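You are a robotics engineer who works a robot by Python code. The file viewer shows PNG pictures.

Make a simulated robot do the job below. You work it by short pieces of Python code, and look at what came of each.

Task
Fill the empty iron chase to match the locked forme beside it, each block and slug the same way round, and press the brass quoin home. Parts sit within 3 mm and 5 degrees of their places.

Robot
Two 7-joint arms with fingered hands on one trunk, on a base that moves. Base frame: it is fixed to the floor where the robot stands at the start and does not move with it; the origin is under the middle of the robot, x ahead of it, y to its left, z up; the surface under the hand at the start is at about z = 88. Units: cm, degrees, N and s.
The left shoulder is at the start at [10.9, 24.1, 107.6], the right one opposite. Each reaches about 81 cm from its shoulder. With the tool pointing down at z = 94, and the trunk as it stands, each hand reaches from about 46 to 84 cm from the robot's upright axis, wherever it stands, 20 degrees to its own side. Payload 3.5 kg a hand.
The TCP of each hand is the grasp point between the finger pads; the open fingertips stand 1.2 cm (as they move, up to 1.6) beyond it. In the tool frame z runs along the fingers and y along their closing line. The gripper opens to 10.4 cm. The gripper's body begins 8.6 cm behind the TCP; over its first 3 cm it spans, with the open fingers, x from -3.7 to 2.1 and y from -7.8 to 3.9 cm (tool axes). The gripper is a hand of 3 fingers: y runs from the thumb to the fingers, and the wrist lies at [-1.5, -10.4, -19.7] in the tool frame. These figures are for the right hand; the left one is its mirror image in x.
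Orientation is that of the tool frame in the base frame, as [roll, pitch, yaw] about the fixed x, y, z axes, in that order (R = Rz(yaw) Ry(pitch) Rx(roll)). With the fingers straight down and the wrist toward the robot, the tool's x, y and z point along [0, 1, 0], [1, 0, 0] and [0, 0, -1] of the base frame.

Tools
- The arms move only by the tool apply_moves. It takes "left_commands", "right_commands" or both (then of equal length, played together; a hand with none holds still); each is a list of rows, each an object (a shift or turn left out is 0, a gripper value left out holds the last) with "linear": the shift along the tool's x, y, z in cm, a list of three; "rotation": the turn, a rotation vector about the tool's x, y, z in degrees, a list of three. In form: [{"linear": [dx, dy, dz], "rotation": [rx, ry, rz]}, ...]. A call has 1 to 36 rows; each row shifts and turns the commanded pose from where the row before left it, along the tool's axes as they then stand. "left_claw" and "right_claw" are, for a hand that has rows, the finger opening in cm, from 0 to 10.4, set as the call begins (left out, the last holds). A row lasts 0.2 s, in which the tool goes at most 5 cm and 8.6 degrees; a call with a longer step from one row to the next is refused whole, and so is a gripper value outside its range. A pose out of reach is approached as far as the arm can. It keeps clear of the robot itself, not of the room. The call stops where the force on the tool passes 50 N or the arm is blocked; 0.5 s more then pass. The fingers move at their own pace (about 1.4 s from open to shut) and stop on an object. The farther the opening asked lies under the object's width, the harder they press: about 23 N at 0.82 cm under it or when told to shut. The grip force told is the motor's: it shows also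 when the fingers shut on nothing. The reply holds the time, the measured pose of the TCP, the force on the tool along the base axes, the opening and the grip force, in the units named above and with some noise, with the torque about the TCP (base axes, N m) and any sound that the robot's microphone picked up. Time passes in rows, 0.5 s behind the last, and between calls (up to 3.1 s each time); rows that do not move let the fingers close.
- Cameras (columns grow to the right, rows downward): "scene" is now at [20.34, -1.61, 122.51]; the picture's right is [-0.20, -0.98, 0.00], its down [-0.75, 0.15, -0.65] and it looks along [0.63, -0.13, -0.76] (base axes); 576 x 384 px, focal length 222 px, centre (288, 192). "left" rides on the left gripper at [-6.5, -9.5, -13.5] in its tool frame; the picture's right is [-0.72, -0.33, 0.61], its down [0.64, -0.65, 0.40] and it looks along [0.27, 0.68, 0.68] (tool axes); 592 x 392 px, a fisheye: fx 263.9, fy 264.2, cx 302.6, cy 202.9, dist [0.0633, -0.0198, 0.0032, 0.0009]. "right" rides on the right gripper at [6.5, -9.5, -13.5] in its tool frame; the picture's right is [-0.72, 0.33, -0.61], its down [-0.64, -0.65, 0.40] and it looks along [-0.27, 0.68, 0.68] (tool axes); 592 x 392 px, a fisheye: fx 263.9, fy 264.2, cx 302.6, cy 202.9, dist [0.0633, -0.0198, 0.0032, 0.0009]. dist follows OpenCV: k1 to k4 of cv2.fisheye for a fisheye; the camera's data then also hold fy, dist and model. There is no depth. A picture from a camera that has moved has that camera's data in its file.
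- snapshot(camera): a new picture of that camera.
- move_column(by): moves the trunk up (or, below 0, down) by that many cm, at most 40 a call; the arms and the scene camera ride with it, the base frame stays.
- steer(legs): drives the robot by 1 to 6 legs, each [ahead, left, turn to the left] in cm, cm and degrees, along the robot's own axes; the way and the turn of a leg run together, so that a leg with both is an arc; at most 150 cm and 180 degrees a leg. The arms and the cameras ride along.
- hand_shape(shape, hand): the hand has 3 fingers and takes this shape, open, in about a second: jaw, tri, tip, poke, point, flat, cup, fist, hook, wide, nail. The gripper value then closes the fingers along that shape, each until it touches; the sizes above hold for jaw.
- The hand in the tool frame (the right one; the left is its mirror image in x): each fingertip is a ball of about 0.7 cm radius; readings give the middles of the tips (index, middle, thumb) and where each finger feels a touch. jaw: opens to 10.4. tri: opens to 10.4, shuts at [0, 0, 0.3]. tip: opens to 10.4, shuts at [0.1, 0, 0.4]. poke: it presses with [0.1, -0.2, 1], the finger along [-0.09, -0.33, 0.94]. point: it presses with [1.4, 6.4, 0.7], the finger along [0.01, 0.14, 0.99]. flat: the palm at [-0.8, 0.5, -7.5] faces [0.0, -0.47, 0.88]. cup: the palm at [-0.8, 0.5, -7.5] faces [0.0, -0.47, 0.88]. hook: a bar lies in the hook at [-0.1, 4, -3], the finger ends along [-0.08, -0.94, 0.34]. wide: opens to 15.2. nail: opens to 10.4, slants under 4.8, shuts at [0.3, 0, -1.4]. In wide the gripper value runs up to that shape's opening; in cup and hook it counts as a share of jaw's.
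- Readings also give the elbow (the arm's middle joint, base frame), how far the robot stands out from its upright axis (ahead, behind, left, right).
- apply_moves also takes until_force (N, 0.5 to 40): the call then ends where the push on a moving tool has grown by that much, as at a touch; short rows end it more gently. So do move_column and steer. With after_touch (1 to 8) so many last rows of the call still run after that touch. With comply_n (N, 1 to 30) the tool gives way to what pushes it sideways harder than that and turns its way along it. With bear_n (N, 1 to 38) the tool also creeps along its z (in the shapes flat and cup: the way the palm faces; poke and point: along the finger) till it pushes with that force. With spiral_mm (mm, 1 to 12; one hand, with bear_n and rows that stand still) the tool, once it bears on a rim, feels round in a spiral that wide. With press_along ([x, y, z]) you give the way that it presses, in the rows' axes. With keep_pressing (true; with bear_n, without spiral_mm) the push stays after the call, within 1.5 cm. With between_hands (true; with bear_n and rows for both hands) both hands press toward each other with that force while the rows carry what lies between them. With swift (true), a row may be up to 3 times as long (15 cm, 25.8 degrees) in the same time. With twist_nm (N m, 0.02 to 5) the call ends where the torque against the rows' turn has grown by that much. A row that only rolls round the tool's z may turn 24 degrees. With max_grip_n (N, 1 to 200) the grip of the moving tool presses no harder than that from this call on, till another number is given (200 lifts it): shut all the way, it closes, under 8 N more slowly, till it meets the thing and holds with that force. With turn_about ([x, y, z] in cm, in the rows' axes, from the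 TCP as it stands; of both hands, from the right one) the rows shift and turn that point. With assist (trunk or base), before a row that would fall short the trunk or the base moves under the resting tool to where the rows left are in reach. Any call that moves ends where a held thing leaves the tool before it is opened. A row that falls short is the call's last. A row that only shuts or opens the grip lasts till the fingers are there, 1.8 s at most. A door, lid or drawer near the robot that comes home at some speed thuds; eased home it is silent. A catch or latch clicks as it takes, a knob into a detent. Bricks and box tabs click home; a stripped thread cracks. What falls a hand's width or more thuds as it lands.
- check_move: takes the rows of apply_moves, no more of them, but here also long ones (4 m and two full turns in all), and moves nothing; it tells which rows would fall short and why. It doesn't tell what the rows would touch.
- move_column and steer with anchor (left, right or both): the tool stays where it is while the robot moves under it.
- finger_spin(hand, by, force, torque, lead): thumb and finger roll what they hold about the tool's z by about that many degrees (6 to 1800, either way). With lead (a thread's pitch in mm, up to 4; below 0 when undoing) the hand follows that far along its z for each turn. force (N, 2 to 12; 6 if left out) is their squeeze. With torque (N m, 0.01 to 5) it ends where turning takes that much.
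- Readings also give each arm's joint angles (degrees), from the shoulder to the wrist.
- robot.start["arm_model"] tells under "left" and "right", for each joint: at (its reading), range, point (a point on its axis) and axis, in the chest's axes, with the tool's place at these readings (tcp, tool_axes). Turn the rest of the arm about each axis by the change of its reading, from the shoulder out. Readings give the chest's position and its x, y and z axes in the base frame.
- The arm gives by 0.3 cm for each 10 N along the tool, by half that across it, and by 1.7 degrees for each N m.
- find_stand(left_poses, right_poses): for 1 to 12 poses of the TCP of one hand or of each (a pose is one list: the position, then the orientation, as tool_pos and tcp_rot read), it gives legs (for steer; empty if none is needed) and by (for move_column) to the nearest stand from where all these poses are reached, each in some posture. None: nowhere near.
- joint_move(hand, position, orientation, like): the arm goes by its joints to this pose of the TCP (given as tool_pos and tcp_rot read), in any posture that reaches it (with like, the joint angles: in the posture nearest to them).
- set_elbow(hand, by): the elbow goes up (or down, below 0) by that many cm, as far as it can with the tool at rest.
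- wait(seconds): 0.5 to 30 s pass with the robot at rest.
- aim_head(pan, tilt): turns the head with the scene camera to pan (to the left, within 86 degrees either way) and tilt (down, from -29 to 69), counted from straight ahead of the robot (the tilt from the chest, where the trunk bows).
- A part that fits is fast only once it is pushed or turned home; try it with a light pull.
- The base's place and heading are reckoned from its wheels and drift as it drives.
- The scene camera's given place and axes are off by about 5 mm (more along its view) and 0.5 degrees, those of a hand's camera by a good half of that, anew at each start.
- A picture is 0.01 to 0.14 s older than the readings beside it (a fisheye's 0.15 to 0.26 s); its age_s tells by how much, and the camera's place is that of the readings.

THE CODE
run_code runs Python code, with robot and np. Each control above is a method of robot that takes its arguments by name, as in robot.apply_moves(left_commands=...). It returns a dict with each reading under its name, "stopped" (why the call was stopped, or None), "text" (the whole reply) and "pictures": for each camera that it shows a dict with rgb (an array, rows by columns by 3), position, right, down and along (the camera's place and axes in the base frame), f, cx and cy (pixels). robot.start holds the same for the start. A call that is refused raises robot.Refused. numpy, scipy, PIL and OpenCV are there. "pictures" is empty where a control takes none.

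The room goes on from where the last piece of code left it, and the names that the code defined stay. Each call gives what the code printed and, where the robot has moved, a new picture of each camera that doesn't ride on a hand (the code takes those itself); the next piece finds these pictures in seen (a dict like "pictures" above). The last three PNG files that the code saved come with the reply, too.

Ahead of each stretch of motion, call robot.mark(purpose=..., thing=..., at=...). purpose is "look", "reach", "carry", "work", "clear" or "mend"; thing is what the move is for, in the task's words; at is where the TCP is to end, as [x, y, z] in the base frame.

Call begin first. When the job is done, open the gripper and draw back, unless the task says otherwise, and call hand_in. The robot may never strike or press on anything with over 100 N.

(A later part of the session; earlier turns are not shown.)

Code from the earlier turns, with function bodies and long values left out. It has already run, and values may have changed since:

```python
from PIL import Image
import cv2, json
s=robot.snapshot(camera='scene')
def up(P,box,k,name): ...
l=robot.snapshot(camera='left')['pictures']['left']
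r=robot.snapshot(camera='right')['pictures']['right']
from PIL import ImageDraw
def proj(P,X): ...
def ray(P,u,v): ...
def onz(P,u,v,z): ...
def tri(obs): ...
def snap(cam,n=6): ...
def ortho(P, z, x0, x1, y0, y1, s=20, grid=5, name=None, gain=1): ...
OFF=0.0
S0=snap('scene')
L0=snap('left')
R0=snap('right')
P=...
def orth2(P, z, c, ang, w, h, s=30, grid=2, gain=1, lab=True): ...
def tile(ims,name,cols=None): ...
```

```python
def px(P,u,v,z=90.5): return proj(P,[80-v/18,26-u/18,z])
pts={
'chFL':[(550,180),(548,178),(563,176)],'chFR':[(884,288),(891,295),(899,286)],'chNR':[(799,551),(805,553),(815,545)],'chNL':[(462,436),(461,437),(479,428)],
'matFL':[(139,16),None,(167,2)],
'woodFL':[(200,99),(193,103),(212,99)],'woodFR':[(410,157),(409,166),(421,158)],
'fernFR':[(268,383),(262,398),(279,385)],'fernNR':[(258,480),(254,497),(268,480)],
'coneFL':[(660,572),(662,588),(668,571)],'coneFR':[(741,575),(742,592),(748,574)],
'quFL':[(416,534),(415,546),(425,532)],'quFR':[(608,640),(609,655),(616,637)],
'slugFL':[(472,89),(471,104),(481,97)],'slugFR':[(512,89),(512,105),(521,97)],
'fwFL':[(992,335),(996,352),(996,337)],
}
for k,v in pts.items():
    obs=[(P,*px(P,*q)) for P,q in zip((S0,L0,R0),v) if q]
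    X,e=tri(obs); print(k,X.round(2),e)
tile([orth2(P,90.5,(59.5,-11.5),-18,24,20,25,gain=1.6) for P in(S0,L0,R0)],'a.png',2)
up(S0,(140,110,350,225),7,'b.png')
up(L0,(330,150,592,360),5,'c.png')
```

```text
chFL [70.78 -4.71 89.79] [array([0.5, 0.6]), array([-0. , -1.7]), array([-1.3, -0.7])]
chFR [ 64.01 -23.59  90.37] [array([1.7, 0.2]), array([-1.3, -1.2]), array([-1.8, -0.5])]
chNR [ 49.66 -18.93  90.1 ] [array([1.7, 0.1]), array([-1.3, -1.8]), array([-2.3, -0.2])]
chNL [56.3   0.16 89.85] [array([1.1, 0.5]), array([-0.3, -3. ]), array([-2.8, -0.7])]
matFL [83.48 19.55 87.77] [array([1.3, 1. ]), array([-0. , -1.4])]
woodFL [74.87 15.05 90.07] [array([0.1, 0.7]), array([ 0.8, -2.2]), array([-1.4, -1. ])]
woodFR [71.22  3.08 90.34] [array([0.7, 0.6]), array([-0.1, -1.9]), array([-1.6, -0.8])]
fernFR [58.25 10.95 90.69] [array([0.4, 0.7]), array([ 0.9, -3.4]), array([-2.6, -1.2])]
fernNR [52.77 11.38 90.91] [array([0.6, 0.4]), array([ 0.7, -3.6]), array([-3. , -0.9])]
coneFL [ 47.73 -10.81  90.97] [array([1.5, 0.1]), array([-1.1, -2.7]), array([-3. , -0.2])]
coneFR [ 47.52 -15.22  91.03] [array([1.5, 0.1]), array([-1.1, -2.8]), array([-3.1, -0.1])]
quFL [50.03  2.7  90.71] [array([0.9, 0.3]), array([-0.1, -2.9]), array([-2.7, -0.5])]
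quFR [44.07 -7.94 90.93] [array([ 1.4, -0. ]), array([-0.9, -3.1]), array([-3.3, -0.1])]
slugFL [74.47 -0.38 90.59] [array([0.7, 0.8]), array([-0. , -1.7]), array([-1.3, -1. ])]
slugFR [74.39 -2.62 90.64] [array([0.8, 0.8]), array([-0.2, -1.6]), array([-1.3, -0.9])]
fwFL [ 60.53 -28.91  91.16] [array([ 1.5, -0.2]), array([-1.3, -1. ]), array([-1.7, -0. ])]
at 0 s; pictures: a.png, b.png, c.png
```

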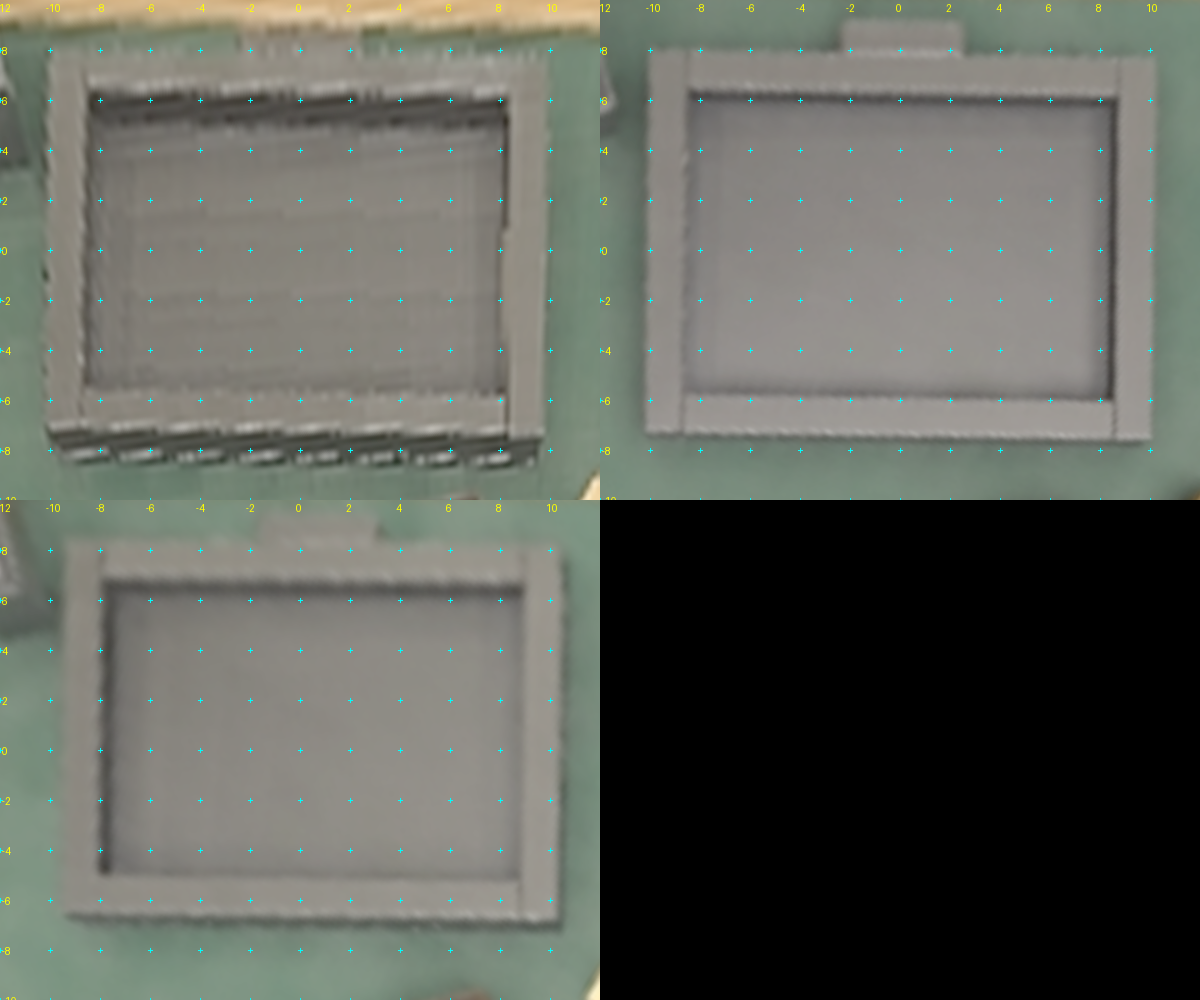

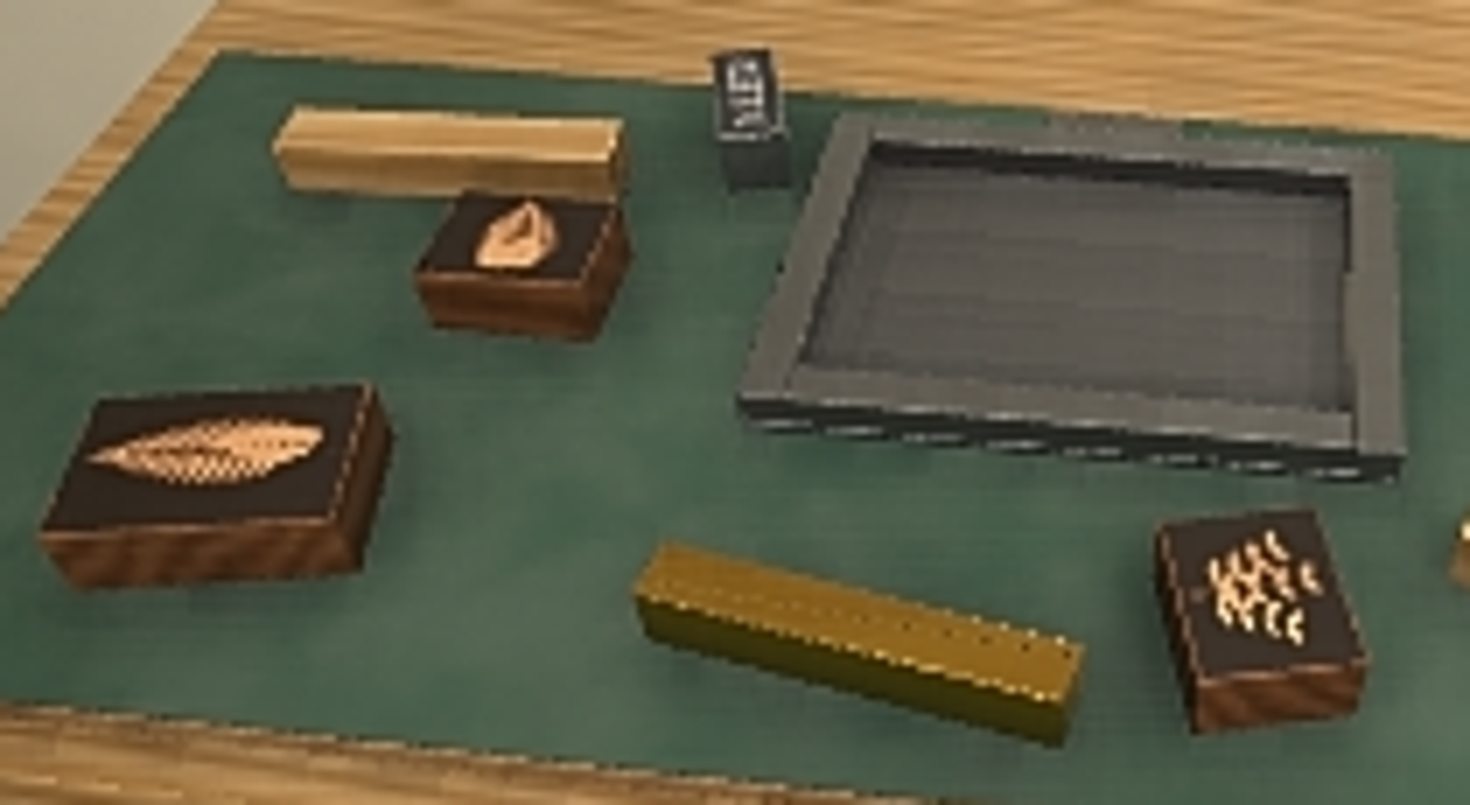

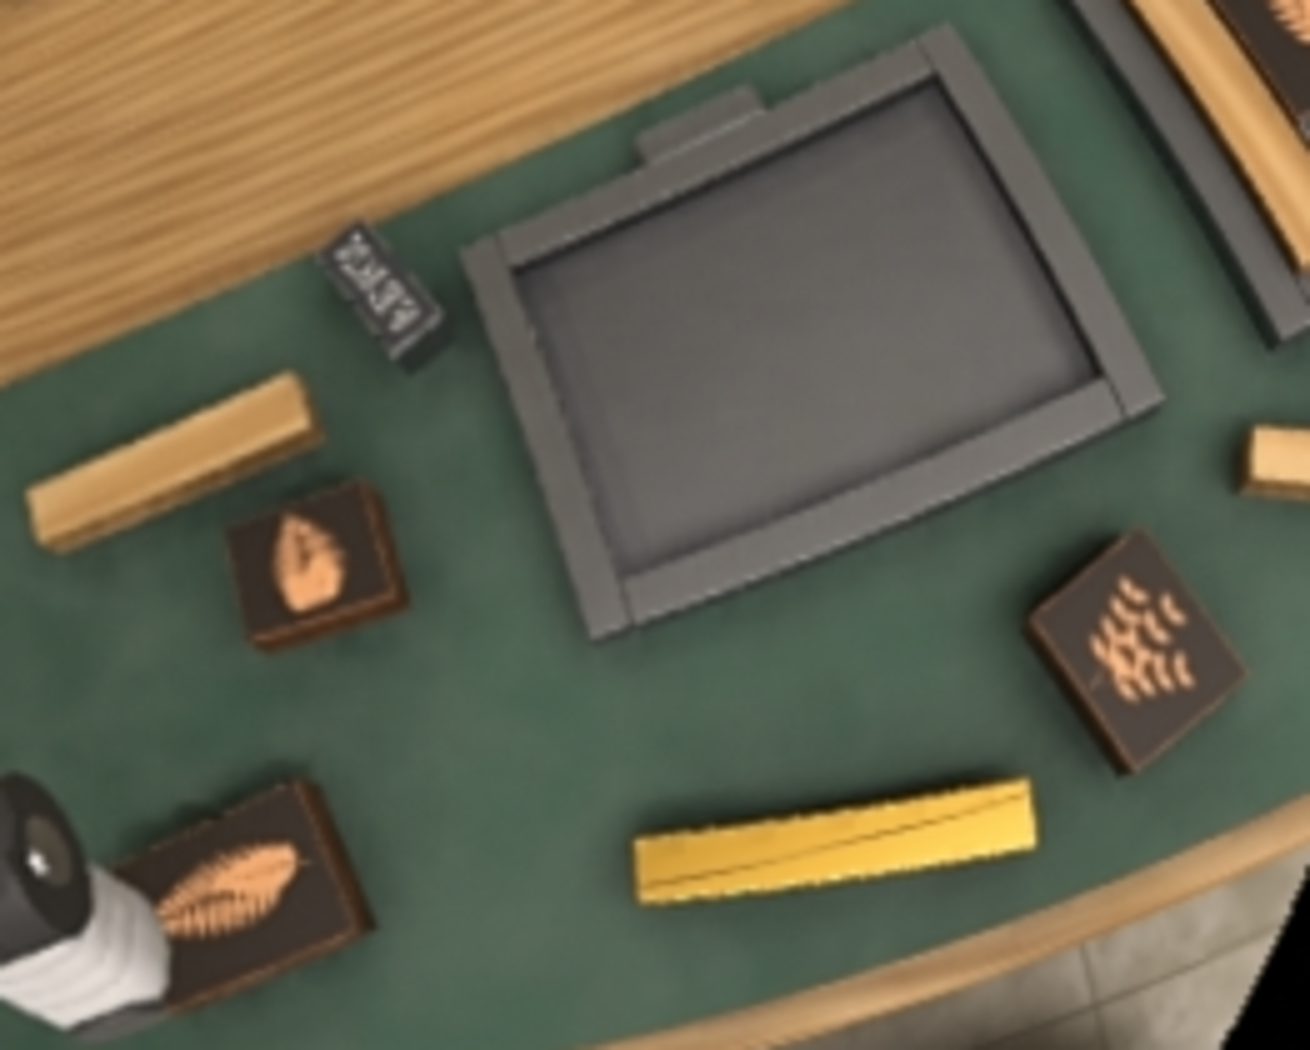

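```python
from scipy.spatial.transform import Rotation as Rot
from scipy.optimize import least_squares
from scipy import ndimage as ndi
OFF=0.5
# ---------- model ----------
par={'z0':88.0}
def addbox(n,x,y,ang,w,l,h):   # ang: heading of local b axis; w along a, l along b
    par.update({n+'.x':x,n+'.y':y,n+'.t':ang,n+'.w':w,n+'.l':l,n+'.h':h})
addbox('A',71.7,9.3,-17+90,2.4,12,2.0)
addbox('leaf',64.3,6.7,-17,5.4,4.4,2.4)
addbox('fern',56.0,15.1,85,5.4,7.8,2.4)
addbox('slugF',71.6,-1.4,90,5.4,2.4,2.4)
addbox('quoin',46.3,-2.2,61,2.0,12,2.2)
addbox('cone',45.1,-12.9,-91,5.4,4.4,2.4)
addbox('sw',44.6,-21.5,-52,5.4,1.6,2.0)
addbox('ww',41.0,-28.0,-20,5.4,4.5,2.0)
addbox('slugT',38,-34.5,-10,5.4,3.2,2.4)
addbox('reg',33.5,-28.0,75,1.5,12,2.0)
par.update({'ch.x':60.2,'ch.y':-11.7,'ch.t':-18.5,'W':17.1,'H':12.2,'rim':1.5,'hr':1.6,'hf':0.3,'fo.x':52.3,'fo.y':-35.0,'fo.t':-18.5})
for c in('scene','left','right'):
    for i in range(6): par['%s.%d'%(c,i)]=0.
def corr(P,cam,p=None,vn=None):
    p=p or par
    e=np.array([p['%s.%d'%(cam,i)] for i in range(6)])
    R=np.stack([P['right'],P['down'],P['along']],1)
    U,_,Vt=np.linalg.svd(R);R=U@Vt
    Q=dict(P); Q['position']=P['position']+R@e[:3]
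    R2=R@Rot.from_rotvec(np.radians(e[3:])).as_matrix()
    if vn is not None and vn+'.0' in p:
        e=np.array([p['%s.%d'%(vn,i)] for i in range(6)])
        Q['position']=Q['position']+e[:3]; R2=Rot.from_rotvec(np.radians(e[3:])).as_matrix()@R2
    Q['right'],Q['down'],Q['along']=R2.T
    return Q
def axes(t):
    t=np.radians(t); return np.array([np.sin(t),-np.cos(t),0]),np.array([np.cos(t),np.sin(t),0])
def loc(p,n,a,b,z):
    A,B=axes(p[n+'.t']); return np.array([p[n+'.x'],p[n+'.y'],0])+a*A+b*B+[0,0,z]
SG=[(-1,-1),(1,-1),(1,1),(-1,1)]
def rect(p,n,w,l,z,a0=0,b0=0): return [loc(p,n,a0+sa*w/2,b0+sb*l/2,z) for sa,sb in SG]
def boxc(p,n):
    zb=p['z0']+(p['hf'] if n in inchase else 0)+p.get(n+'.dz',0)
    return rect(p,n,p[n+'.w'],p[n+'.l'],zb+p[n+'.h']),rect(p,n,p[n+'.w'],p[n+'.l'],zb)
inchase=set()
NAMES=['A','leaf','fern','slugF','quoin','cone','sw','ww','slugT','reg']
def overlay(P,box,k,p=None,names=None,gain=1.2):
    p=p or par
    rgb=(255*(P['rgb']/255.)**(1/gain)).astype(np.uint8)
    im=Image.fromarray(rgb).crop(box); im=im.resize((int(im.width*k),int(im.height*k)),Image.BICUBIC); d=ImageDraw.Draw(im)
    def ln(a,b,c):
        q=(proj(P,np.linspace(a,b,10))-box[:2])*k; d.line([tuple(x) for x in q],fill=c)
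    for n in names or NAMES:
        T,Bo=boxc(p,n)
        for i in range(4): ln(T[i],T[(i+1)%4],(255,0,0)); ln(T[i],Bo[i],(255,0,255)); ln(Bo[i],Bo[(i+1)%4],(0,120,255))
    for n in('ch','fo'):
        for w,l,z,c in((p['W'],p['H'],p['hr'],(255,0,0)),(p['W']+2*p['rim'],p['H']+2*p['rim'],p['hr'],(255,0,0)),(p['W'],p['H'],p['hf'],(0,120,255)),(p['W']+2*p['rim'],p['H']+2*p['rim'],0,(0,120,255))):
            T=rect(p,n,w,l,p['z0']+z)
            for i in range(4): ln(T[i],T[(i+1)%4],c)
    return im
overlay(S0,(130,105,490,250),4).save('a.png')
overlay(R0,(50,50,320,365),4).save('b.png')
overlay(L0,(330,150,592,360),4).save('c.png')
```

```text
at 0 s; pictures: a.png, b.png, c.png
```

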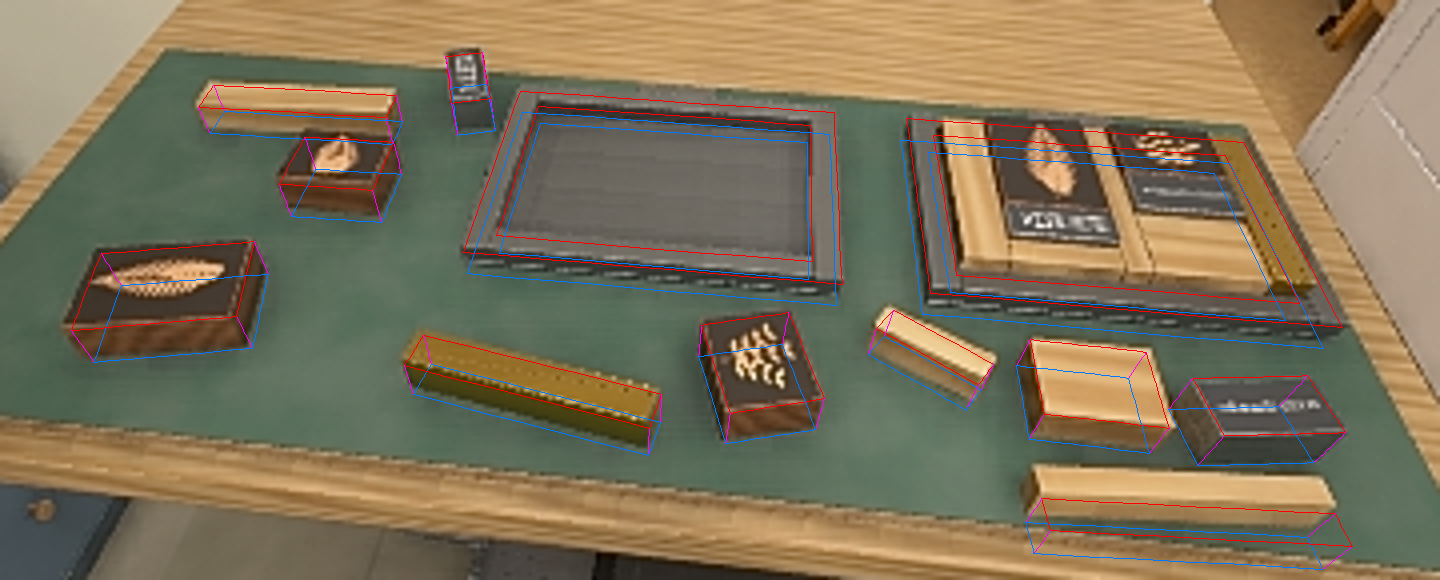

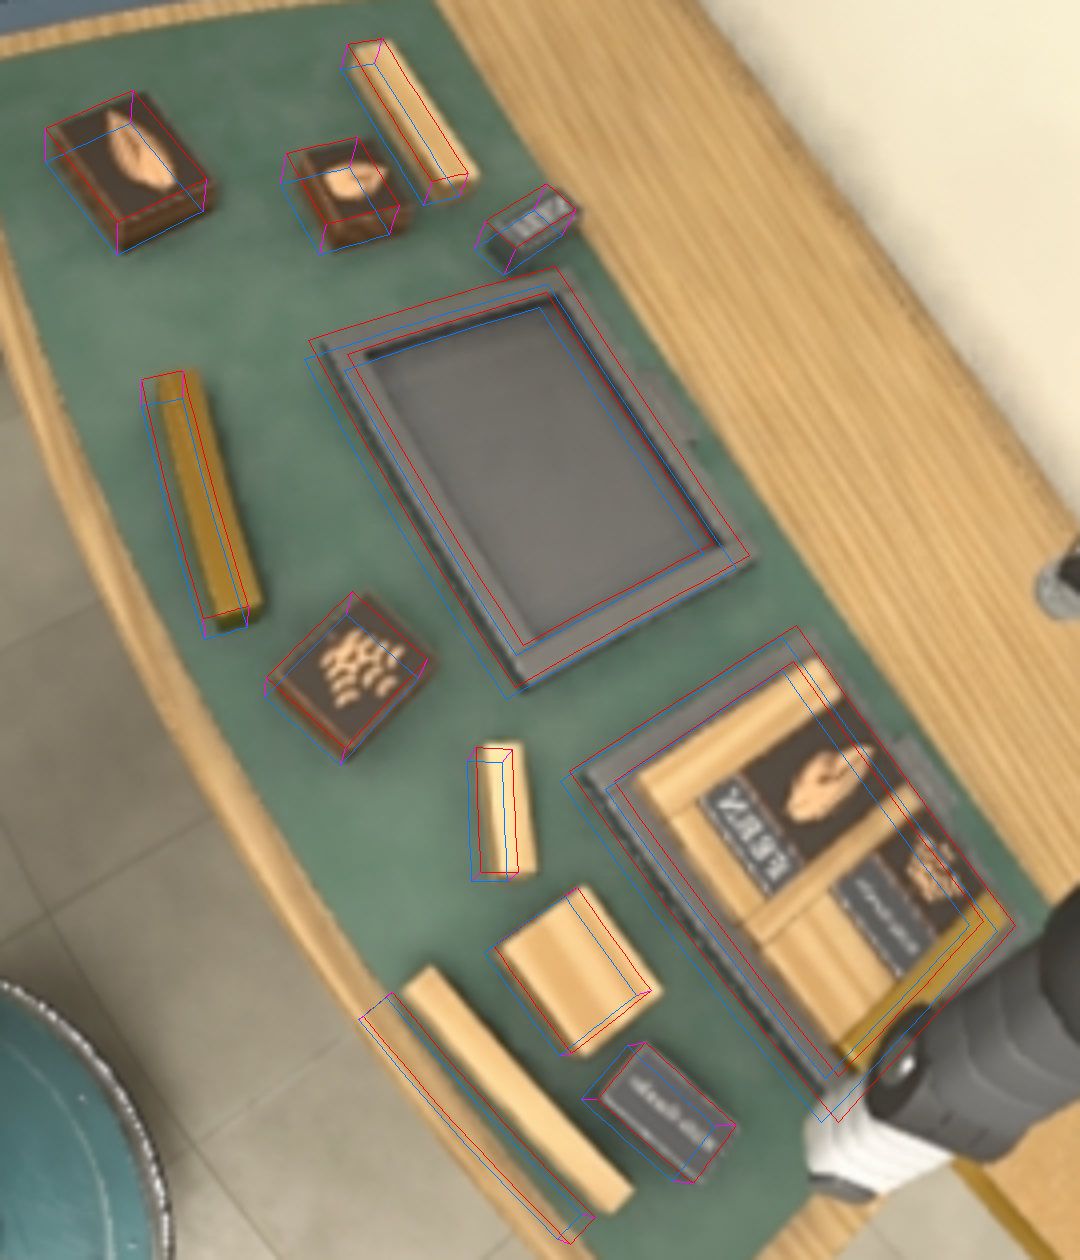

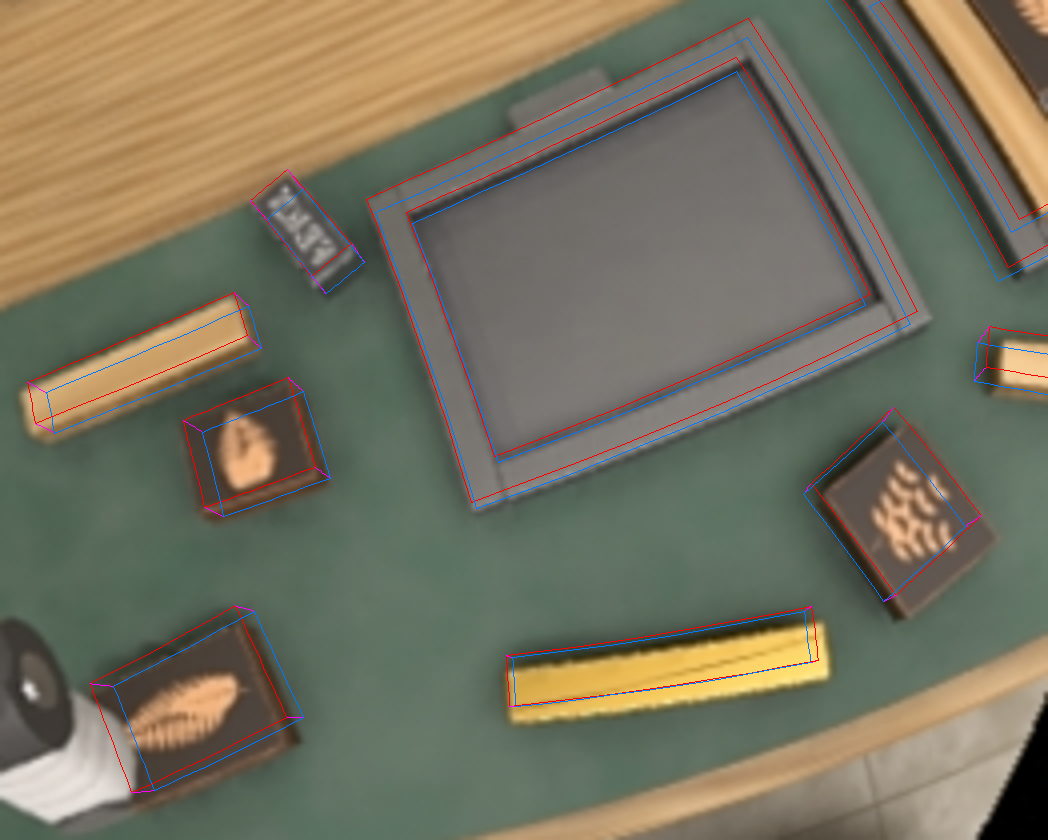

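```python
views={'S0':(S0,'scene'),'L0':(L0,'left'),'R0':(R0,'right')}
def cornerset(p,n,k):
    if k in 'tb': return boxc(p,n)[0 if k=='t' else 1]
    if k=='O': return rect(p,n,p['W']+2*p['rim'],p['H']+2*p['rim'],p['z0']+p['hr'])
    if k=='I': return rect(p,n,p['W'],p['H'],p['z0']+p['hr'])
    if k=='o': return rect(p,n,p['W']+2*p['rim'],p['H']+2*p['rim'],p['z0'])
par['reg.x']=35.0;par['reg.y']=-28.5
picks=[]
def pk(v,f,n,k,qs):
    P,cam=views[v]
    for q in qs:
        uv=np.array(f(q),float); C=proj(corr(P,cam),np.array(cornerset(par,n,k))); i=np.argmin(np.linalg.norm(C-uv,axis=1)); picks.append((v,n,k,i,uv))
f=lambda q:(140+q[0]/7,110+q[1]/7)
for n,k,qs in [('A','t',[(297,106),(624,119),(612,163),(274,147)]),('A','b',[(289,189)]),('leaf','t',[(466,191),(622,199),(582,286),(416,270)]),('leaf','b',[(433,324),(595,340),(632,256)]),
 ('fern','t',[(103,398),(370,382),(328,521),(41,534)]),('fern','b',[(75,589),(355,571),(393,432)]),('slugF','t',[(713,52),(770,48),(785,133),(721,136)]),('slugF','b',[(729,189),(791,185)]),
 ('quoin','t',[(668,541),(1085,650),(1063,703),(633,587)]),('quoin','b',[(650,638),(1060,746)]),('cone','t',[(1156,523),(1313,510),(1367,660),(1195,677)]),('cone','b',[(1194,735),(1355,712)]),
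 ('ch','O',[(838,111),(1393,151),(1405,455),(738,393)]),('ch','I',[(873,142),(1352,177),(1356,414),(792,366)])]: pk('S0',f,n,k,qs)
f=lambda q:(345+q[0]/9,120+q[1]/9)
for n,k,qs in [('sw','t',[(68,551),(307,666),(277,712),(32,596)]),('sw','b',[(18,645),(258,765)]),('ww','t',[(384,626),(656,648),(710,822),(417,797)]),('ww','b',[(391,845),(672,877),(357,685)]),
 ('slugT','t',[(748,724),(1022,714),(1094,829),(810,838)]),('slugT','b',[(762,908),(1035,895),(708,790)]),('reg','t',[(391,911),(1034,934),(1072,1000),(410,976)]),('reg','b',[(378,1022),(1018,1052),(362,966)]),
 ('fo','O',[(118,120),(1108,592),(162,510)])]: pk('S0',f,n,k,qs)
f=lambda q:(140+q[0]/7,195+q[1]/7)
for n,k,qs in [('sw','t',[(219,286),(285,285),(311,510),(241,513)]),('ww','t',[(392,535),(530,716),(398,832),(250,647)]),('slugT','t',[(503,811),(665,962),(598,1056),(423,903)]),('reg','t',[(126,675),(481,1072),(440,1110),(76,719)]),('fo','O',[(790,84),(397,335),(1165,610)])]: pk('R0',f,n,k,qs)
f=lambda q:px(R0,*q)+.5
for n,k,qs in [('A','t',[(212,99),(421,158),(408,201),(203,140)]),('fern','t',[(137,371),(279,385),(268,480),(125,465)]),('leaf','t',[(321,221),(411,250),(388,316),(298,287)]),('cone','t',[(668,571),(748,574),(743,672),(661,668)]),('ch','O',[(563,176),(899,286),(815,545),(479,428)])]: pk('R0',f,n,k,qs)
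f=lambda q:px(L0,*q)+.5
for n,k,qs in [('A','t',[(193,103),(409,166),(398,208),(185,146)]),('fern','t',[(262,398),(254,497)]),('leaf','t',[(307,231),(400,262),(378,336),(285,305)]),('cone','t',[(662,588),(742,592),(739,695),(657,691)]),('ch','O',[(548,178),(891,295),(805,553),(461,437)]),('quoin','t',[(415,546),(609,655),(592,686),(399,578)]),('slugF','t',[(471,104),(512,105),(511,205),(469,204)])]: pk('L0',f,n,k,qs)
def camprior(p):
    r=[]
    for c,st,sr in(('scene',.4,.4),('left',.25,.25),('right',.25,.25)):
        r+=[p['%s.%d'%(c,i)]/(st if i<3 else sr) for i in range(6)]
    return r
keys=[k for k in par if k!='hf']
def res(x):
    p=dict(par);p.update(zip(keys,x)); Q={v:corr(P,c,p) for v,(P,c) in views.items()}
    r=[(proj(Q[v],cornerset(p,n,k)[i])-uv)/0.5 for v,n,k,i,uv in picks]
    return np.concatenate(r+[camprior(p),[(p['z0']-88)/.5]])
o=least_squares(res,[par[k] for k in keys],loss='soft_l1'); par.update(zip(keys,o.x)); print(np.sqrt(np.mean(o.fun**2))*.5)
def show(p=None):
    p=p or par
    for n in NAMES: print(n,[round(p[n+'.'+k],2) for k in 'xytwlh'])
    print({k:round(v,2) for k,v in p.items() if k.split('.')[0] not in NAMES})
show()
```

```text
0.46303040249488864
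A [np.float64(71.96), np.float64(9.43), np.float64(73.97), np.float64(2.41), np.float64(12.3), np.float64(1.89)]
leaf [np.float64(64.75), np.float64(6.77), np.float64(-18.22), np.float64(5.43), np.float64(4.22), np.float64(2.33)]
fern [np.float64(56.23), np.float64(15.49), np.float64(83.31), np.float64(5.54), np.float64(7.97), np.float64(2.11)]
slugF [np.float64(71.84), np.float64(-1.34), np.float64(89.0), np.float64(5.52), np.float64(2.26), np.float64(2.28)]
quoin [np.float64(46.49), np.float64(-2.07), np.float64(60.5), np.float64(1.91), np.float64(12.18), np.float64(2.05)]
cone [np.float64(45.11), np.float64(-12.81), np.float64(-93.1), np.float64(5.55), np.float64(4.48), np.float64(2.29)]
sw [np.float64(44.68), np.float64(-21.51), np.float64(-48.87), np.float64(5.6), np.float64(1.63), np.float64(1.95)]
ww [np.float64(40.86), np.float64(-28.07), np.float64(-18.06), np.float64(5.6), np.float64(4.52), np.float64(1.84)]
slugT [np.float64(37.74), np.float64(-34.39), np.float64(-9.75), np.float64(5.61), np.float64(2.91), np.float64(2.22)]
reg [np.float64(34.99), np.float64(-28.48), np.float64(75.84), np.float64(1.45), np.float64(12.14), np.float64(1.83)]
{'z0': np.float64(88.22), 'ch.x': np.float64(60.51), 'ch.y': np.float64(-11.75), 'ch.t': np.float64(-18.71), 'W': np.float64(17.41), 'H': np.float64(12.36), 'rim': np.float64(1.47), 'hr': np.float64(1.38), 'hf': 0.3, 'fo.x': np.float64(52.42), 'fo.y': np.float64(-35.39), 'fo.t': np.float64(-18.95), 'scene.0': np.float64(0.09), 'scene.1': np.float64(0.1), 'scene.2': np.float64(-0.09), 'scene.3': np.float64(-0.06), 'scene.4': np.float64(-0.14), 'scene.5': np.float64(0.05), 'left.0': np.float64(0.09), 'left.1': np.float64(-0.22), 'left.2': np.float64(0.83), 'left.3': np.float64(0.19), 'left.4': np.float64(-0.04), 'left.5': np.float64(-0.09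), 'right.0': np.float64(-0.1), 'right.1': np.float64(0.01), 'right.2': np.float64(-0.55), 'right.3': np.float64(0.1), 'right.4': np.float64(-0.19), 'right.5': np.float64(0.03)}
at 0 s; pictures: none, as the robot has not moved
```

```python
FP=['A','sw','slugF','fern','reg','ww','slugT','cone','quoin']
def forme_init():
    a=-par['W']/2+.05
    W=par['W'];H=par['H']
    pos={'A':(-7.45,0),'sw':(-3.45,-5.3),'slugF':(-3.45,-3.2),'fern':(-3.45,2.05),'reg':(0.1,0),'ww':(3.65,-3.85),'slugT':(3.65,0.05),'cone':(3.65,3.85),'quoin':(7.55,0)}
    for n,(a,b) in pos.items(): par['f'+n+'.a']=a;par['f'+n+'.b']=b
forme_init(); par['hf']=0.25
def all_boxes(p,st):
    # st: dict name-> state key (prefix for x,y,t) and level ('mat'/'ch'); returns list (name, centre xy, heading, w,l,zb,zt)
    Bx=[]
    z0=p['z0']
    for n,(key,lev) in st.items():
        zb=z0+(p['hf'] if lev=='ch' else 0)+p.get(key+'.dz',0)
        Bx.append((n,np.array([p[key+'.x'],p[key+'.y'],0]),p[key+'.t'],p[n+'.w'],p[n+'.l'],zb,zb+p[n+'.h']))
    for n in FP:
        Bx.append(('f'+n,loc(p,'fo',p['f'+n+'.a'],p['f'+n+'.b'],0),p['fo.t'],p[n+'.w'],p[n+'.l'],z0+p['hf'],z0+p['hf']+p[n+'.h']))
    return Bx
def occl_boxes(p,st):
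    Bx=all_boxes(p,st); W,H,r=p['W'],p['H'],p['rim']
    for n in('ch','fo'):
        for a,b,w,l in((-(W+r)/2,0,r,H+2*r),((W+r)/2,0,r,H+2*r),(0,(H+r)/2,W,r),(0,-(H+r)/2,W,r)):
            Bx.append((n,loc(p,n,a,b,0),p[n+'.t'],w,l,p['z0'],p['z0']+p['hr']))
    Bx.append(('tab',loc(p,'ch',0,H/2+r+.75,0),p['ch.t'],5,1.5,p['z0'],p['z0']+p['hr']))
    Bx.append(('tab',loc(p,'fo',0,H/2+r+.75,0),p['fo.t'],5,1.5,p['z0'],p['z0']+p['hr']))
    return Bx
SGa=np.array(SG,float)
def brect(c,t,w,l,z):
    A,B=axes(t); return c+SGa[:,:1]*w/2*A+SGa[:,1:]*l/2*B+[0,0,z]
def edges(p,st):
    E=[];lab=[]
    for n,c,t,w,l,zb,zt in all_boxes(p,st):
        T=brect(c,t,w,l,zt);Bo=brect(c,t,w,l,zb)
        E.append(np.stack([T,np.roll(T,-1,0)],1));lab+=[(n,'t',i) for i in range(4)]
        E.append(np.stack([Bo,np.roll(Bo,-1,0)],1));lab+=[(n,'b',i) for i in range(4)]
        E.append(np.stack([T,Bo],1));lab+=[(n,'v',i) for i in range(4)]
    W,H,r=p['W'],p['H'],p['rim']
    for n in('ch','fo'):
        c=np.array([p[n+'.x'],p[n+'.y'],0])
        for k,w,l,z in(('I',W,H,p['hr']),('O',W+2*r,H+2*r,p['hr']),('i',W,H,p['hf']),('o',W+2*r,H+2*r,0)):
            T=brect(c,p[n+'.t'],w,l,p['z0']+z);E.append(np.stack([T,np.roll(T,-1,0)],1));lab+=[(n,k,i) for i in range(4)]
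    return np.concatenate(E),lab
def visible(X,cam,Bx,m=0.04):
    ok=np.ones(len(X),bool)
    for n,c,t,w,l,zb,zt in Bx:
        A,B=axes(t);M=np.stack([A,B,[0,0,1]]);cc=c+[0,0,(zb+zt)/2];h=np.array([w/2,l/2,(zt-zb)/2])-m; 
        o=(X-cc)@M.T;d=(cam-X)@M.T;d[np.abs(d)<1e-9]=1e-9
        t1=(-h-o)/d;t2=(h-o)/d;tn=np.minimum(t1,t2).max(1);tf=np.maximum(t1,t2).min(1)
        ok&=~((tn<tf)&(tf>0)&(tn<1))
    return ok
def measure(V,p,rad=2.0,seg=7):
    Q=corr(V['P'],V['cam'],p,V['name']);E,lab=edges(p,V['st']);Bx=occl_boxes(p,V['st'])
    if 'lin' not in V: V['lin']=(V['P']['rgb']/255.)**1.6
    img=V['lin'];Hh,Ww=img.shape[:2]
    S=[]
    for ei,(e,lb) in enumerate(zip(E,lab)):
        if V.get('skip') and (lb[0] in V['skip'] or lb[:2] in V['skip'] or lb in V['skip']): continue
        if lb[1]=='o' or (lb[0][0]=='f' and lb[0][1:] in FP and lb[1]=='b'): continue
        if ((e-Q['position'])@Q['along']).min()<-2: continue
        q=proj(Q,e);L=np.linalg.norm(q[1]-q[0])
        if L<5: continue
        m=1.5/L;n=max(1,int((L-3)/seg));ts=m+(1-2*m)*(np.arange(n)+.5)/n
        for t in ts:S.append((ei,t,(1-2*m)/n))
    S=np.array(S);ei=S[:,0].astype(int);t=S[:,1:2];dt=S[:,2:3]
    pt=lambda t:E[ei,0]*(1-t)+E[ei,1]*t
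    ok=visible(pt(t),Q['position'],Bx)&visible(pt(t-dt/2),Q['position'],Bx)&visible(pt(t+dt/2),Q['position'],Bx)
    q=proj(Q,pt(t));tg=proj(Q,pt(t+dt/2))-proj(Q,pt(t-dt/2));nr=np.stack([-tg[:,1],tg[:,0]],1);nr/=np.linalg.norm(nr,axis=1,keepdims=True)
    ok&=(q[:,0]>5)&(q[:,0]<Ww-5)&(q[:,1]>5)&(q[:,1]<Hh-5)
    if V.get('mask') is not None:
        ok&=~V['mask'][np.clip(q[:,1].astype(int),0,Hh-1),np.clip(q[:,0].astype(int),0,Ww-1)]
    ei,t,q,tg,nr=ei[ok],t[ok],q[ok],tg[ok],nr[ok]
    # drop samples that have another (near parallel) visible edge very close
    keep=np.ones(len(q),bool)
    for i in range(len(q)):
        d=q-q[i];dn=np.abs(d@nr[i]);dl=np.abs(d@np.array([nr[i,1],-nr[i,0]]))
        c=(ei!=ei[i])&(dn<2.2)&(dn>0.0)&(dl<seg*.8)&(np.abs(nr@nr[i])>.9)
        if c.any():
            if lab[ei[i]][1] in 'biv': keep[i]=False
            elif dn[c].max()>0.9 and any(lab[j][1] not in 'biv' for j in ei[c]): keep[i]=False
    ei,t,q,tg,nr=ei[keep],t[keep],q[keep],tg[keep],nr[keep]
    s=np.arange(-rad-1,rad+1.01,.125);u=np.linspace(-.5,.5,7)
    G=q[:,None,None,:]+nr[:,None,None,:]*s[None,:,None,None]+tg[:,None,None,:]*u[None,None,:,None]-OFF
    pr=np.stack([ndi.map_coordinates(img[...,c],[G[...,1],G[...,0]],order=3,mode='nearest').mean(2) for c in range(3)],-1)
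    g=np.linalg.norm(pr[:,8:]-pr[:,:-8],axis=-1);sc=s[4:-4]
    j=g.argmax(1);gm=g.max(1);good=(j>1)&(j<len(sc)-2)&(gm>0.015)
    pos=sc[j]
    return dict(ei=ei[good],t=t[good],uv=(q+nr*pos[:,None])[good],nr=nr[good],g=gm[good],lab=lab)
VS={}
def addview(name,P,cam,st,mask=None,skip=None,free=True):
    VS[name]=dict(name=name,P=P,cam=cam,st=dict(st),mask=mask,skip=skip)
    if free:
        for i in range(6): par.setdefault('%s.%d'%(name,i),0.)
def polymask(polys,k=2):
    m=np.zeros((392,592),np.uint8)
    for q in polys: cv2.fillPoly(m,[np.round(np.array(q)/k).astype(np.int32)],1)
    return m>0
st0={n:(n,'mat') for n in NAMES}
mL=polymask([[(0,300),(440,260),(620,360),(600,560),(690,610),(740,660),(735,715),(680,730),(0,784)],[(1184,0),(1184,230),(1150,100),(1080,0)]])
mR=mL[:,::-1].copy(); mR|=polymask([[(500,650),(560,590),(640,540),(700,640),(560,710),(500,705)]])
addview('S0',S0,'scene',st0,free=False);addview('L0',L0,'left',st0,mL,free=False);addview('R0',R0,'right',st0,mR,free=False)
extra=lambda p:[]
def fit(vnames,keys=None,rad=2.0,iters=3,sig=0.35,verbose=True,pri=None):
    keys=keys or list(par)
    for it in range(iters):
        M={v:measure(VS[v],par,rad) for v in vnames}
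        x0=np.array([par[k] for k in keys])
        def res(x,split=False):
            p=dict(par);p.update(zip(keys,x));r=[];cache={}
            for v in vnames:
                V=VS[v];m=M[v];kk=str(V['st'])
                if kk not in cache: cache[kk]=edges(p,V['st'])[0]
                E=cache[kk];Q=corr(V['P'],V['cam'],p,v)
                X=E[m['ei'],0]*(1-m['t'])+E[m['ei'],1]*m['t']
                e=((proj(Q,X)-m['uv'])*m['nr']).sum(1)
                if split: r.append(e); continue
                e=e/sig*np.minimum(1,m['g']/0.05)**.5
                r.append(0.6*np.sign(e)*np.sqrt(2*np.log1p(e*e/2)))
            if split: return r
            vp=[p['%s.%d'%(v,i)]/(.05 if i<3 else .12) for v in vnames if v+'.0' in p for i in range(6)]
            return np.concatenate(r+[camprior(p),vp,[(p['z0']-88)/.5],(x-x0)/1.0,extra(p)])
        o=least_squares(res,x0,max_nfev=12);par.update(zip(keys,map(float,o.x)))
    if verbose:
        for v,e in zip(vnames,res(o.x,True)): print(v,len(e),'med|e|',np.median(np.abs(e)).round(2))
    fit.sd=dict(zip(keys,np.sqrt(np.diag(np.linalg.inv(o.jac.T@o.jac)))));fit.M=M
def vshow(v,box,k,gain=1.2,dots=True):
    V=VS[v];Q=corr(V['P'],V['cam'],par,v);E,lab=edges(par,V['st']);Bx=occl_boxes(par,V['st'])
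    rgb=(255*(Q['rgb']/255.)**(1/gain)).astype(np.uint8)
    im=Image.fromarray(rgb).crop(box); im=im.resize((int(im.width*k),int(im.height*k)),Image.BICUBIC); d=ImageDraw.Draw(im)
    for e,lb in zip(E,lab):
        X=np.linspace(e[0],e[1],25);ok=visible(X,Q['position'],Bx);q=(proj(Q,X)-box[:2])*k
        if ((X-Q['position'])@Q['along']).min()<-2: continue
        for i in range(24):
            if ok[i] and ok[i+1]: d.line([tuple(q[i]),tuple(q[i+1])],fill=(255,0,0) if lb[1] in 'tIO' else (0,120,255))
    if dots and v in fit.M:
        for q in (fit.M[v]['uv']-box[:2])*k: d.ellipse([q[0]-1,q[1]-1,q[0]+1,q[1]+1],fill=(255,255,0))
    return im
import time;t0=time.time()
for k in par: par[k]=float(par[k])
fit(['S0','L0','R0'],rad=1.5,iters=3);print(time.time()-t0);show()
vshow('S0',(130,105,490,250),4).save('a.png');vshow('R0',(50,50,320,365),4).save('b.png');vshow('L0',(330,150,592,360),4).save('c.png')
```

```text
S0 309 med|e| 0.13
L0 240 med|e| 0.12
R0 309 med|e| 0.12
13.477527141571045
A [71.71, 9.35, 74.01, 2.41, 12.11, 1.86]
leaf [64.46, 6.62, -17.92, 5.38, 4.33, 2.56]
fern [55.97, 15.29, 82.88, 5.64, 8.1, 2.19]
slugF [71.66, -1.38, 89.59, 5.79, 2.49, 2.09]
quoin [46.36, -2.12, 60.81, 1.97, 12.11, 2.08]
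cone [44.99, -12.83, -93.24, 5.57, 4.44, 2.18]
sw [44.57, -21.53, -47.75, 5.62, 1.55, 1.84]
ww [40.77, -27.95, -18.99, 5.61, 4.5, 1.86]
slugT [37.65, -34.33, -9.67, 5.88, 3.08, 2.05]
reg [34.93, -28.38, 75.43, 1.37, 12.12, 1.82]
{'z0': 88.49, 'ch.x': 60.33, 'ch.y': -11.74, 'ch.t': -18.81, 'W': 17.33, 'H': 12.29, 'rim': 1.5, 'hr': 1.41, 'hf': 0.39, 'fo.x': 52.26, 'fo.y': -35.3, 'fo.t': -18.92, 'scene.0': 0.1, 'scene.1': -0.01, 'scene.2': -0.17, 'scene.3': -0.05, 'scene.4': -0.07, 'scene.5': 0.1, 'left.0': 0.17, 'left.1': -0.24, 'left.2': 0.63, 'left.3': 0.1, 'left.4': -0.13, 'left.5': -0.15, 'right.0': -0.09, 'right.1': 0.12, 'right.2': -0.54, 'right.3': 0.19, 'right.4': -0.23, 'right.5': 0.17, 'fA.a': -7.41, 'fA.b': 0.03, 'fsw.a': -3.24, 'fsw.b': -5.26, 'fslugF.a': -3.43, 'fslugF.b': -3.41, 'ffern.a': -3.5, 'ffern.b': 2.03, 'freg.a': 0.14, 'freg.b': 0.05, 'fww.a': 3.55, 'fww.b': -3.82, 'fslugT.a': 3.69, 'fslugT.b': 0.52, 'fcone.a': 3.5, 'fcone.b': 4.11, 'fquoin.a': 7.62, 'fquoin.b': -0.11}
at 0 s; pictures: a.png, b.png, c.png
```

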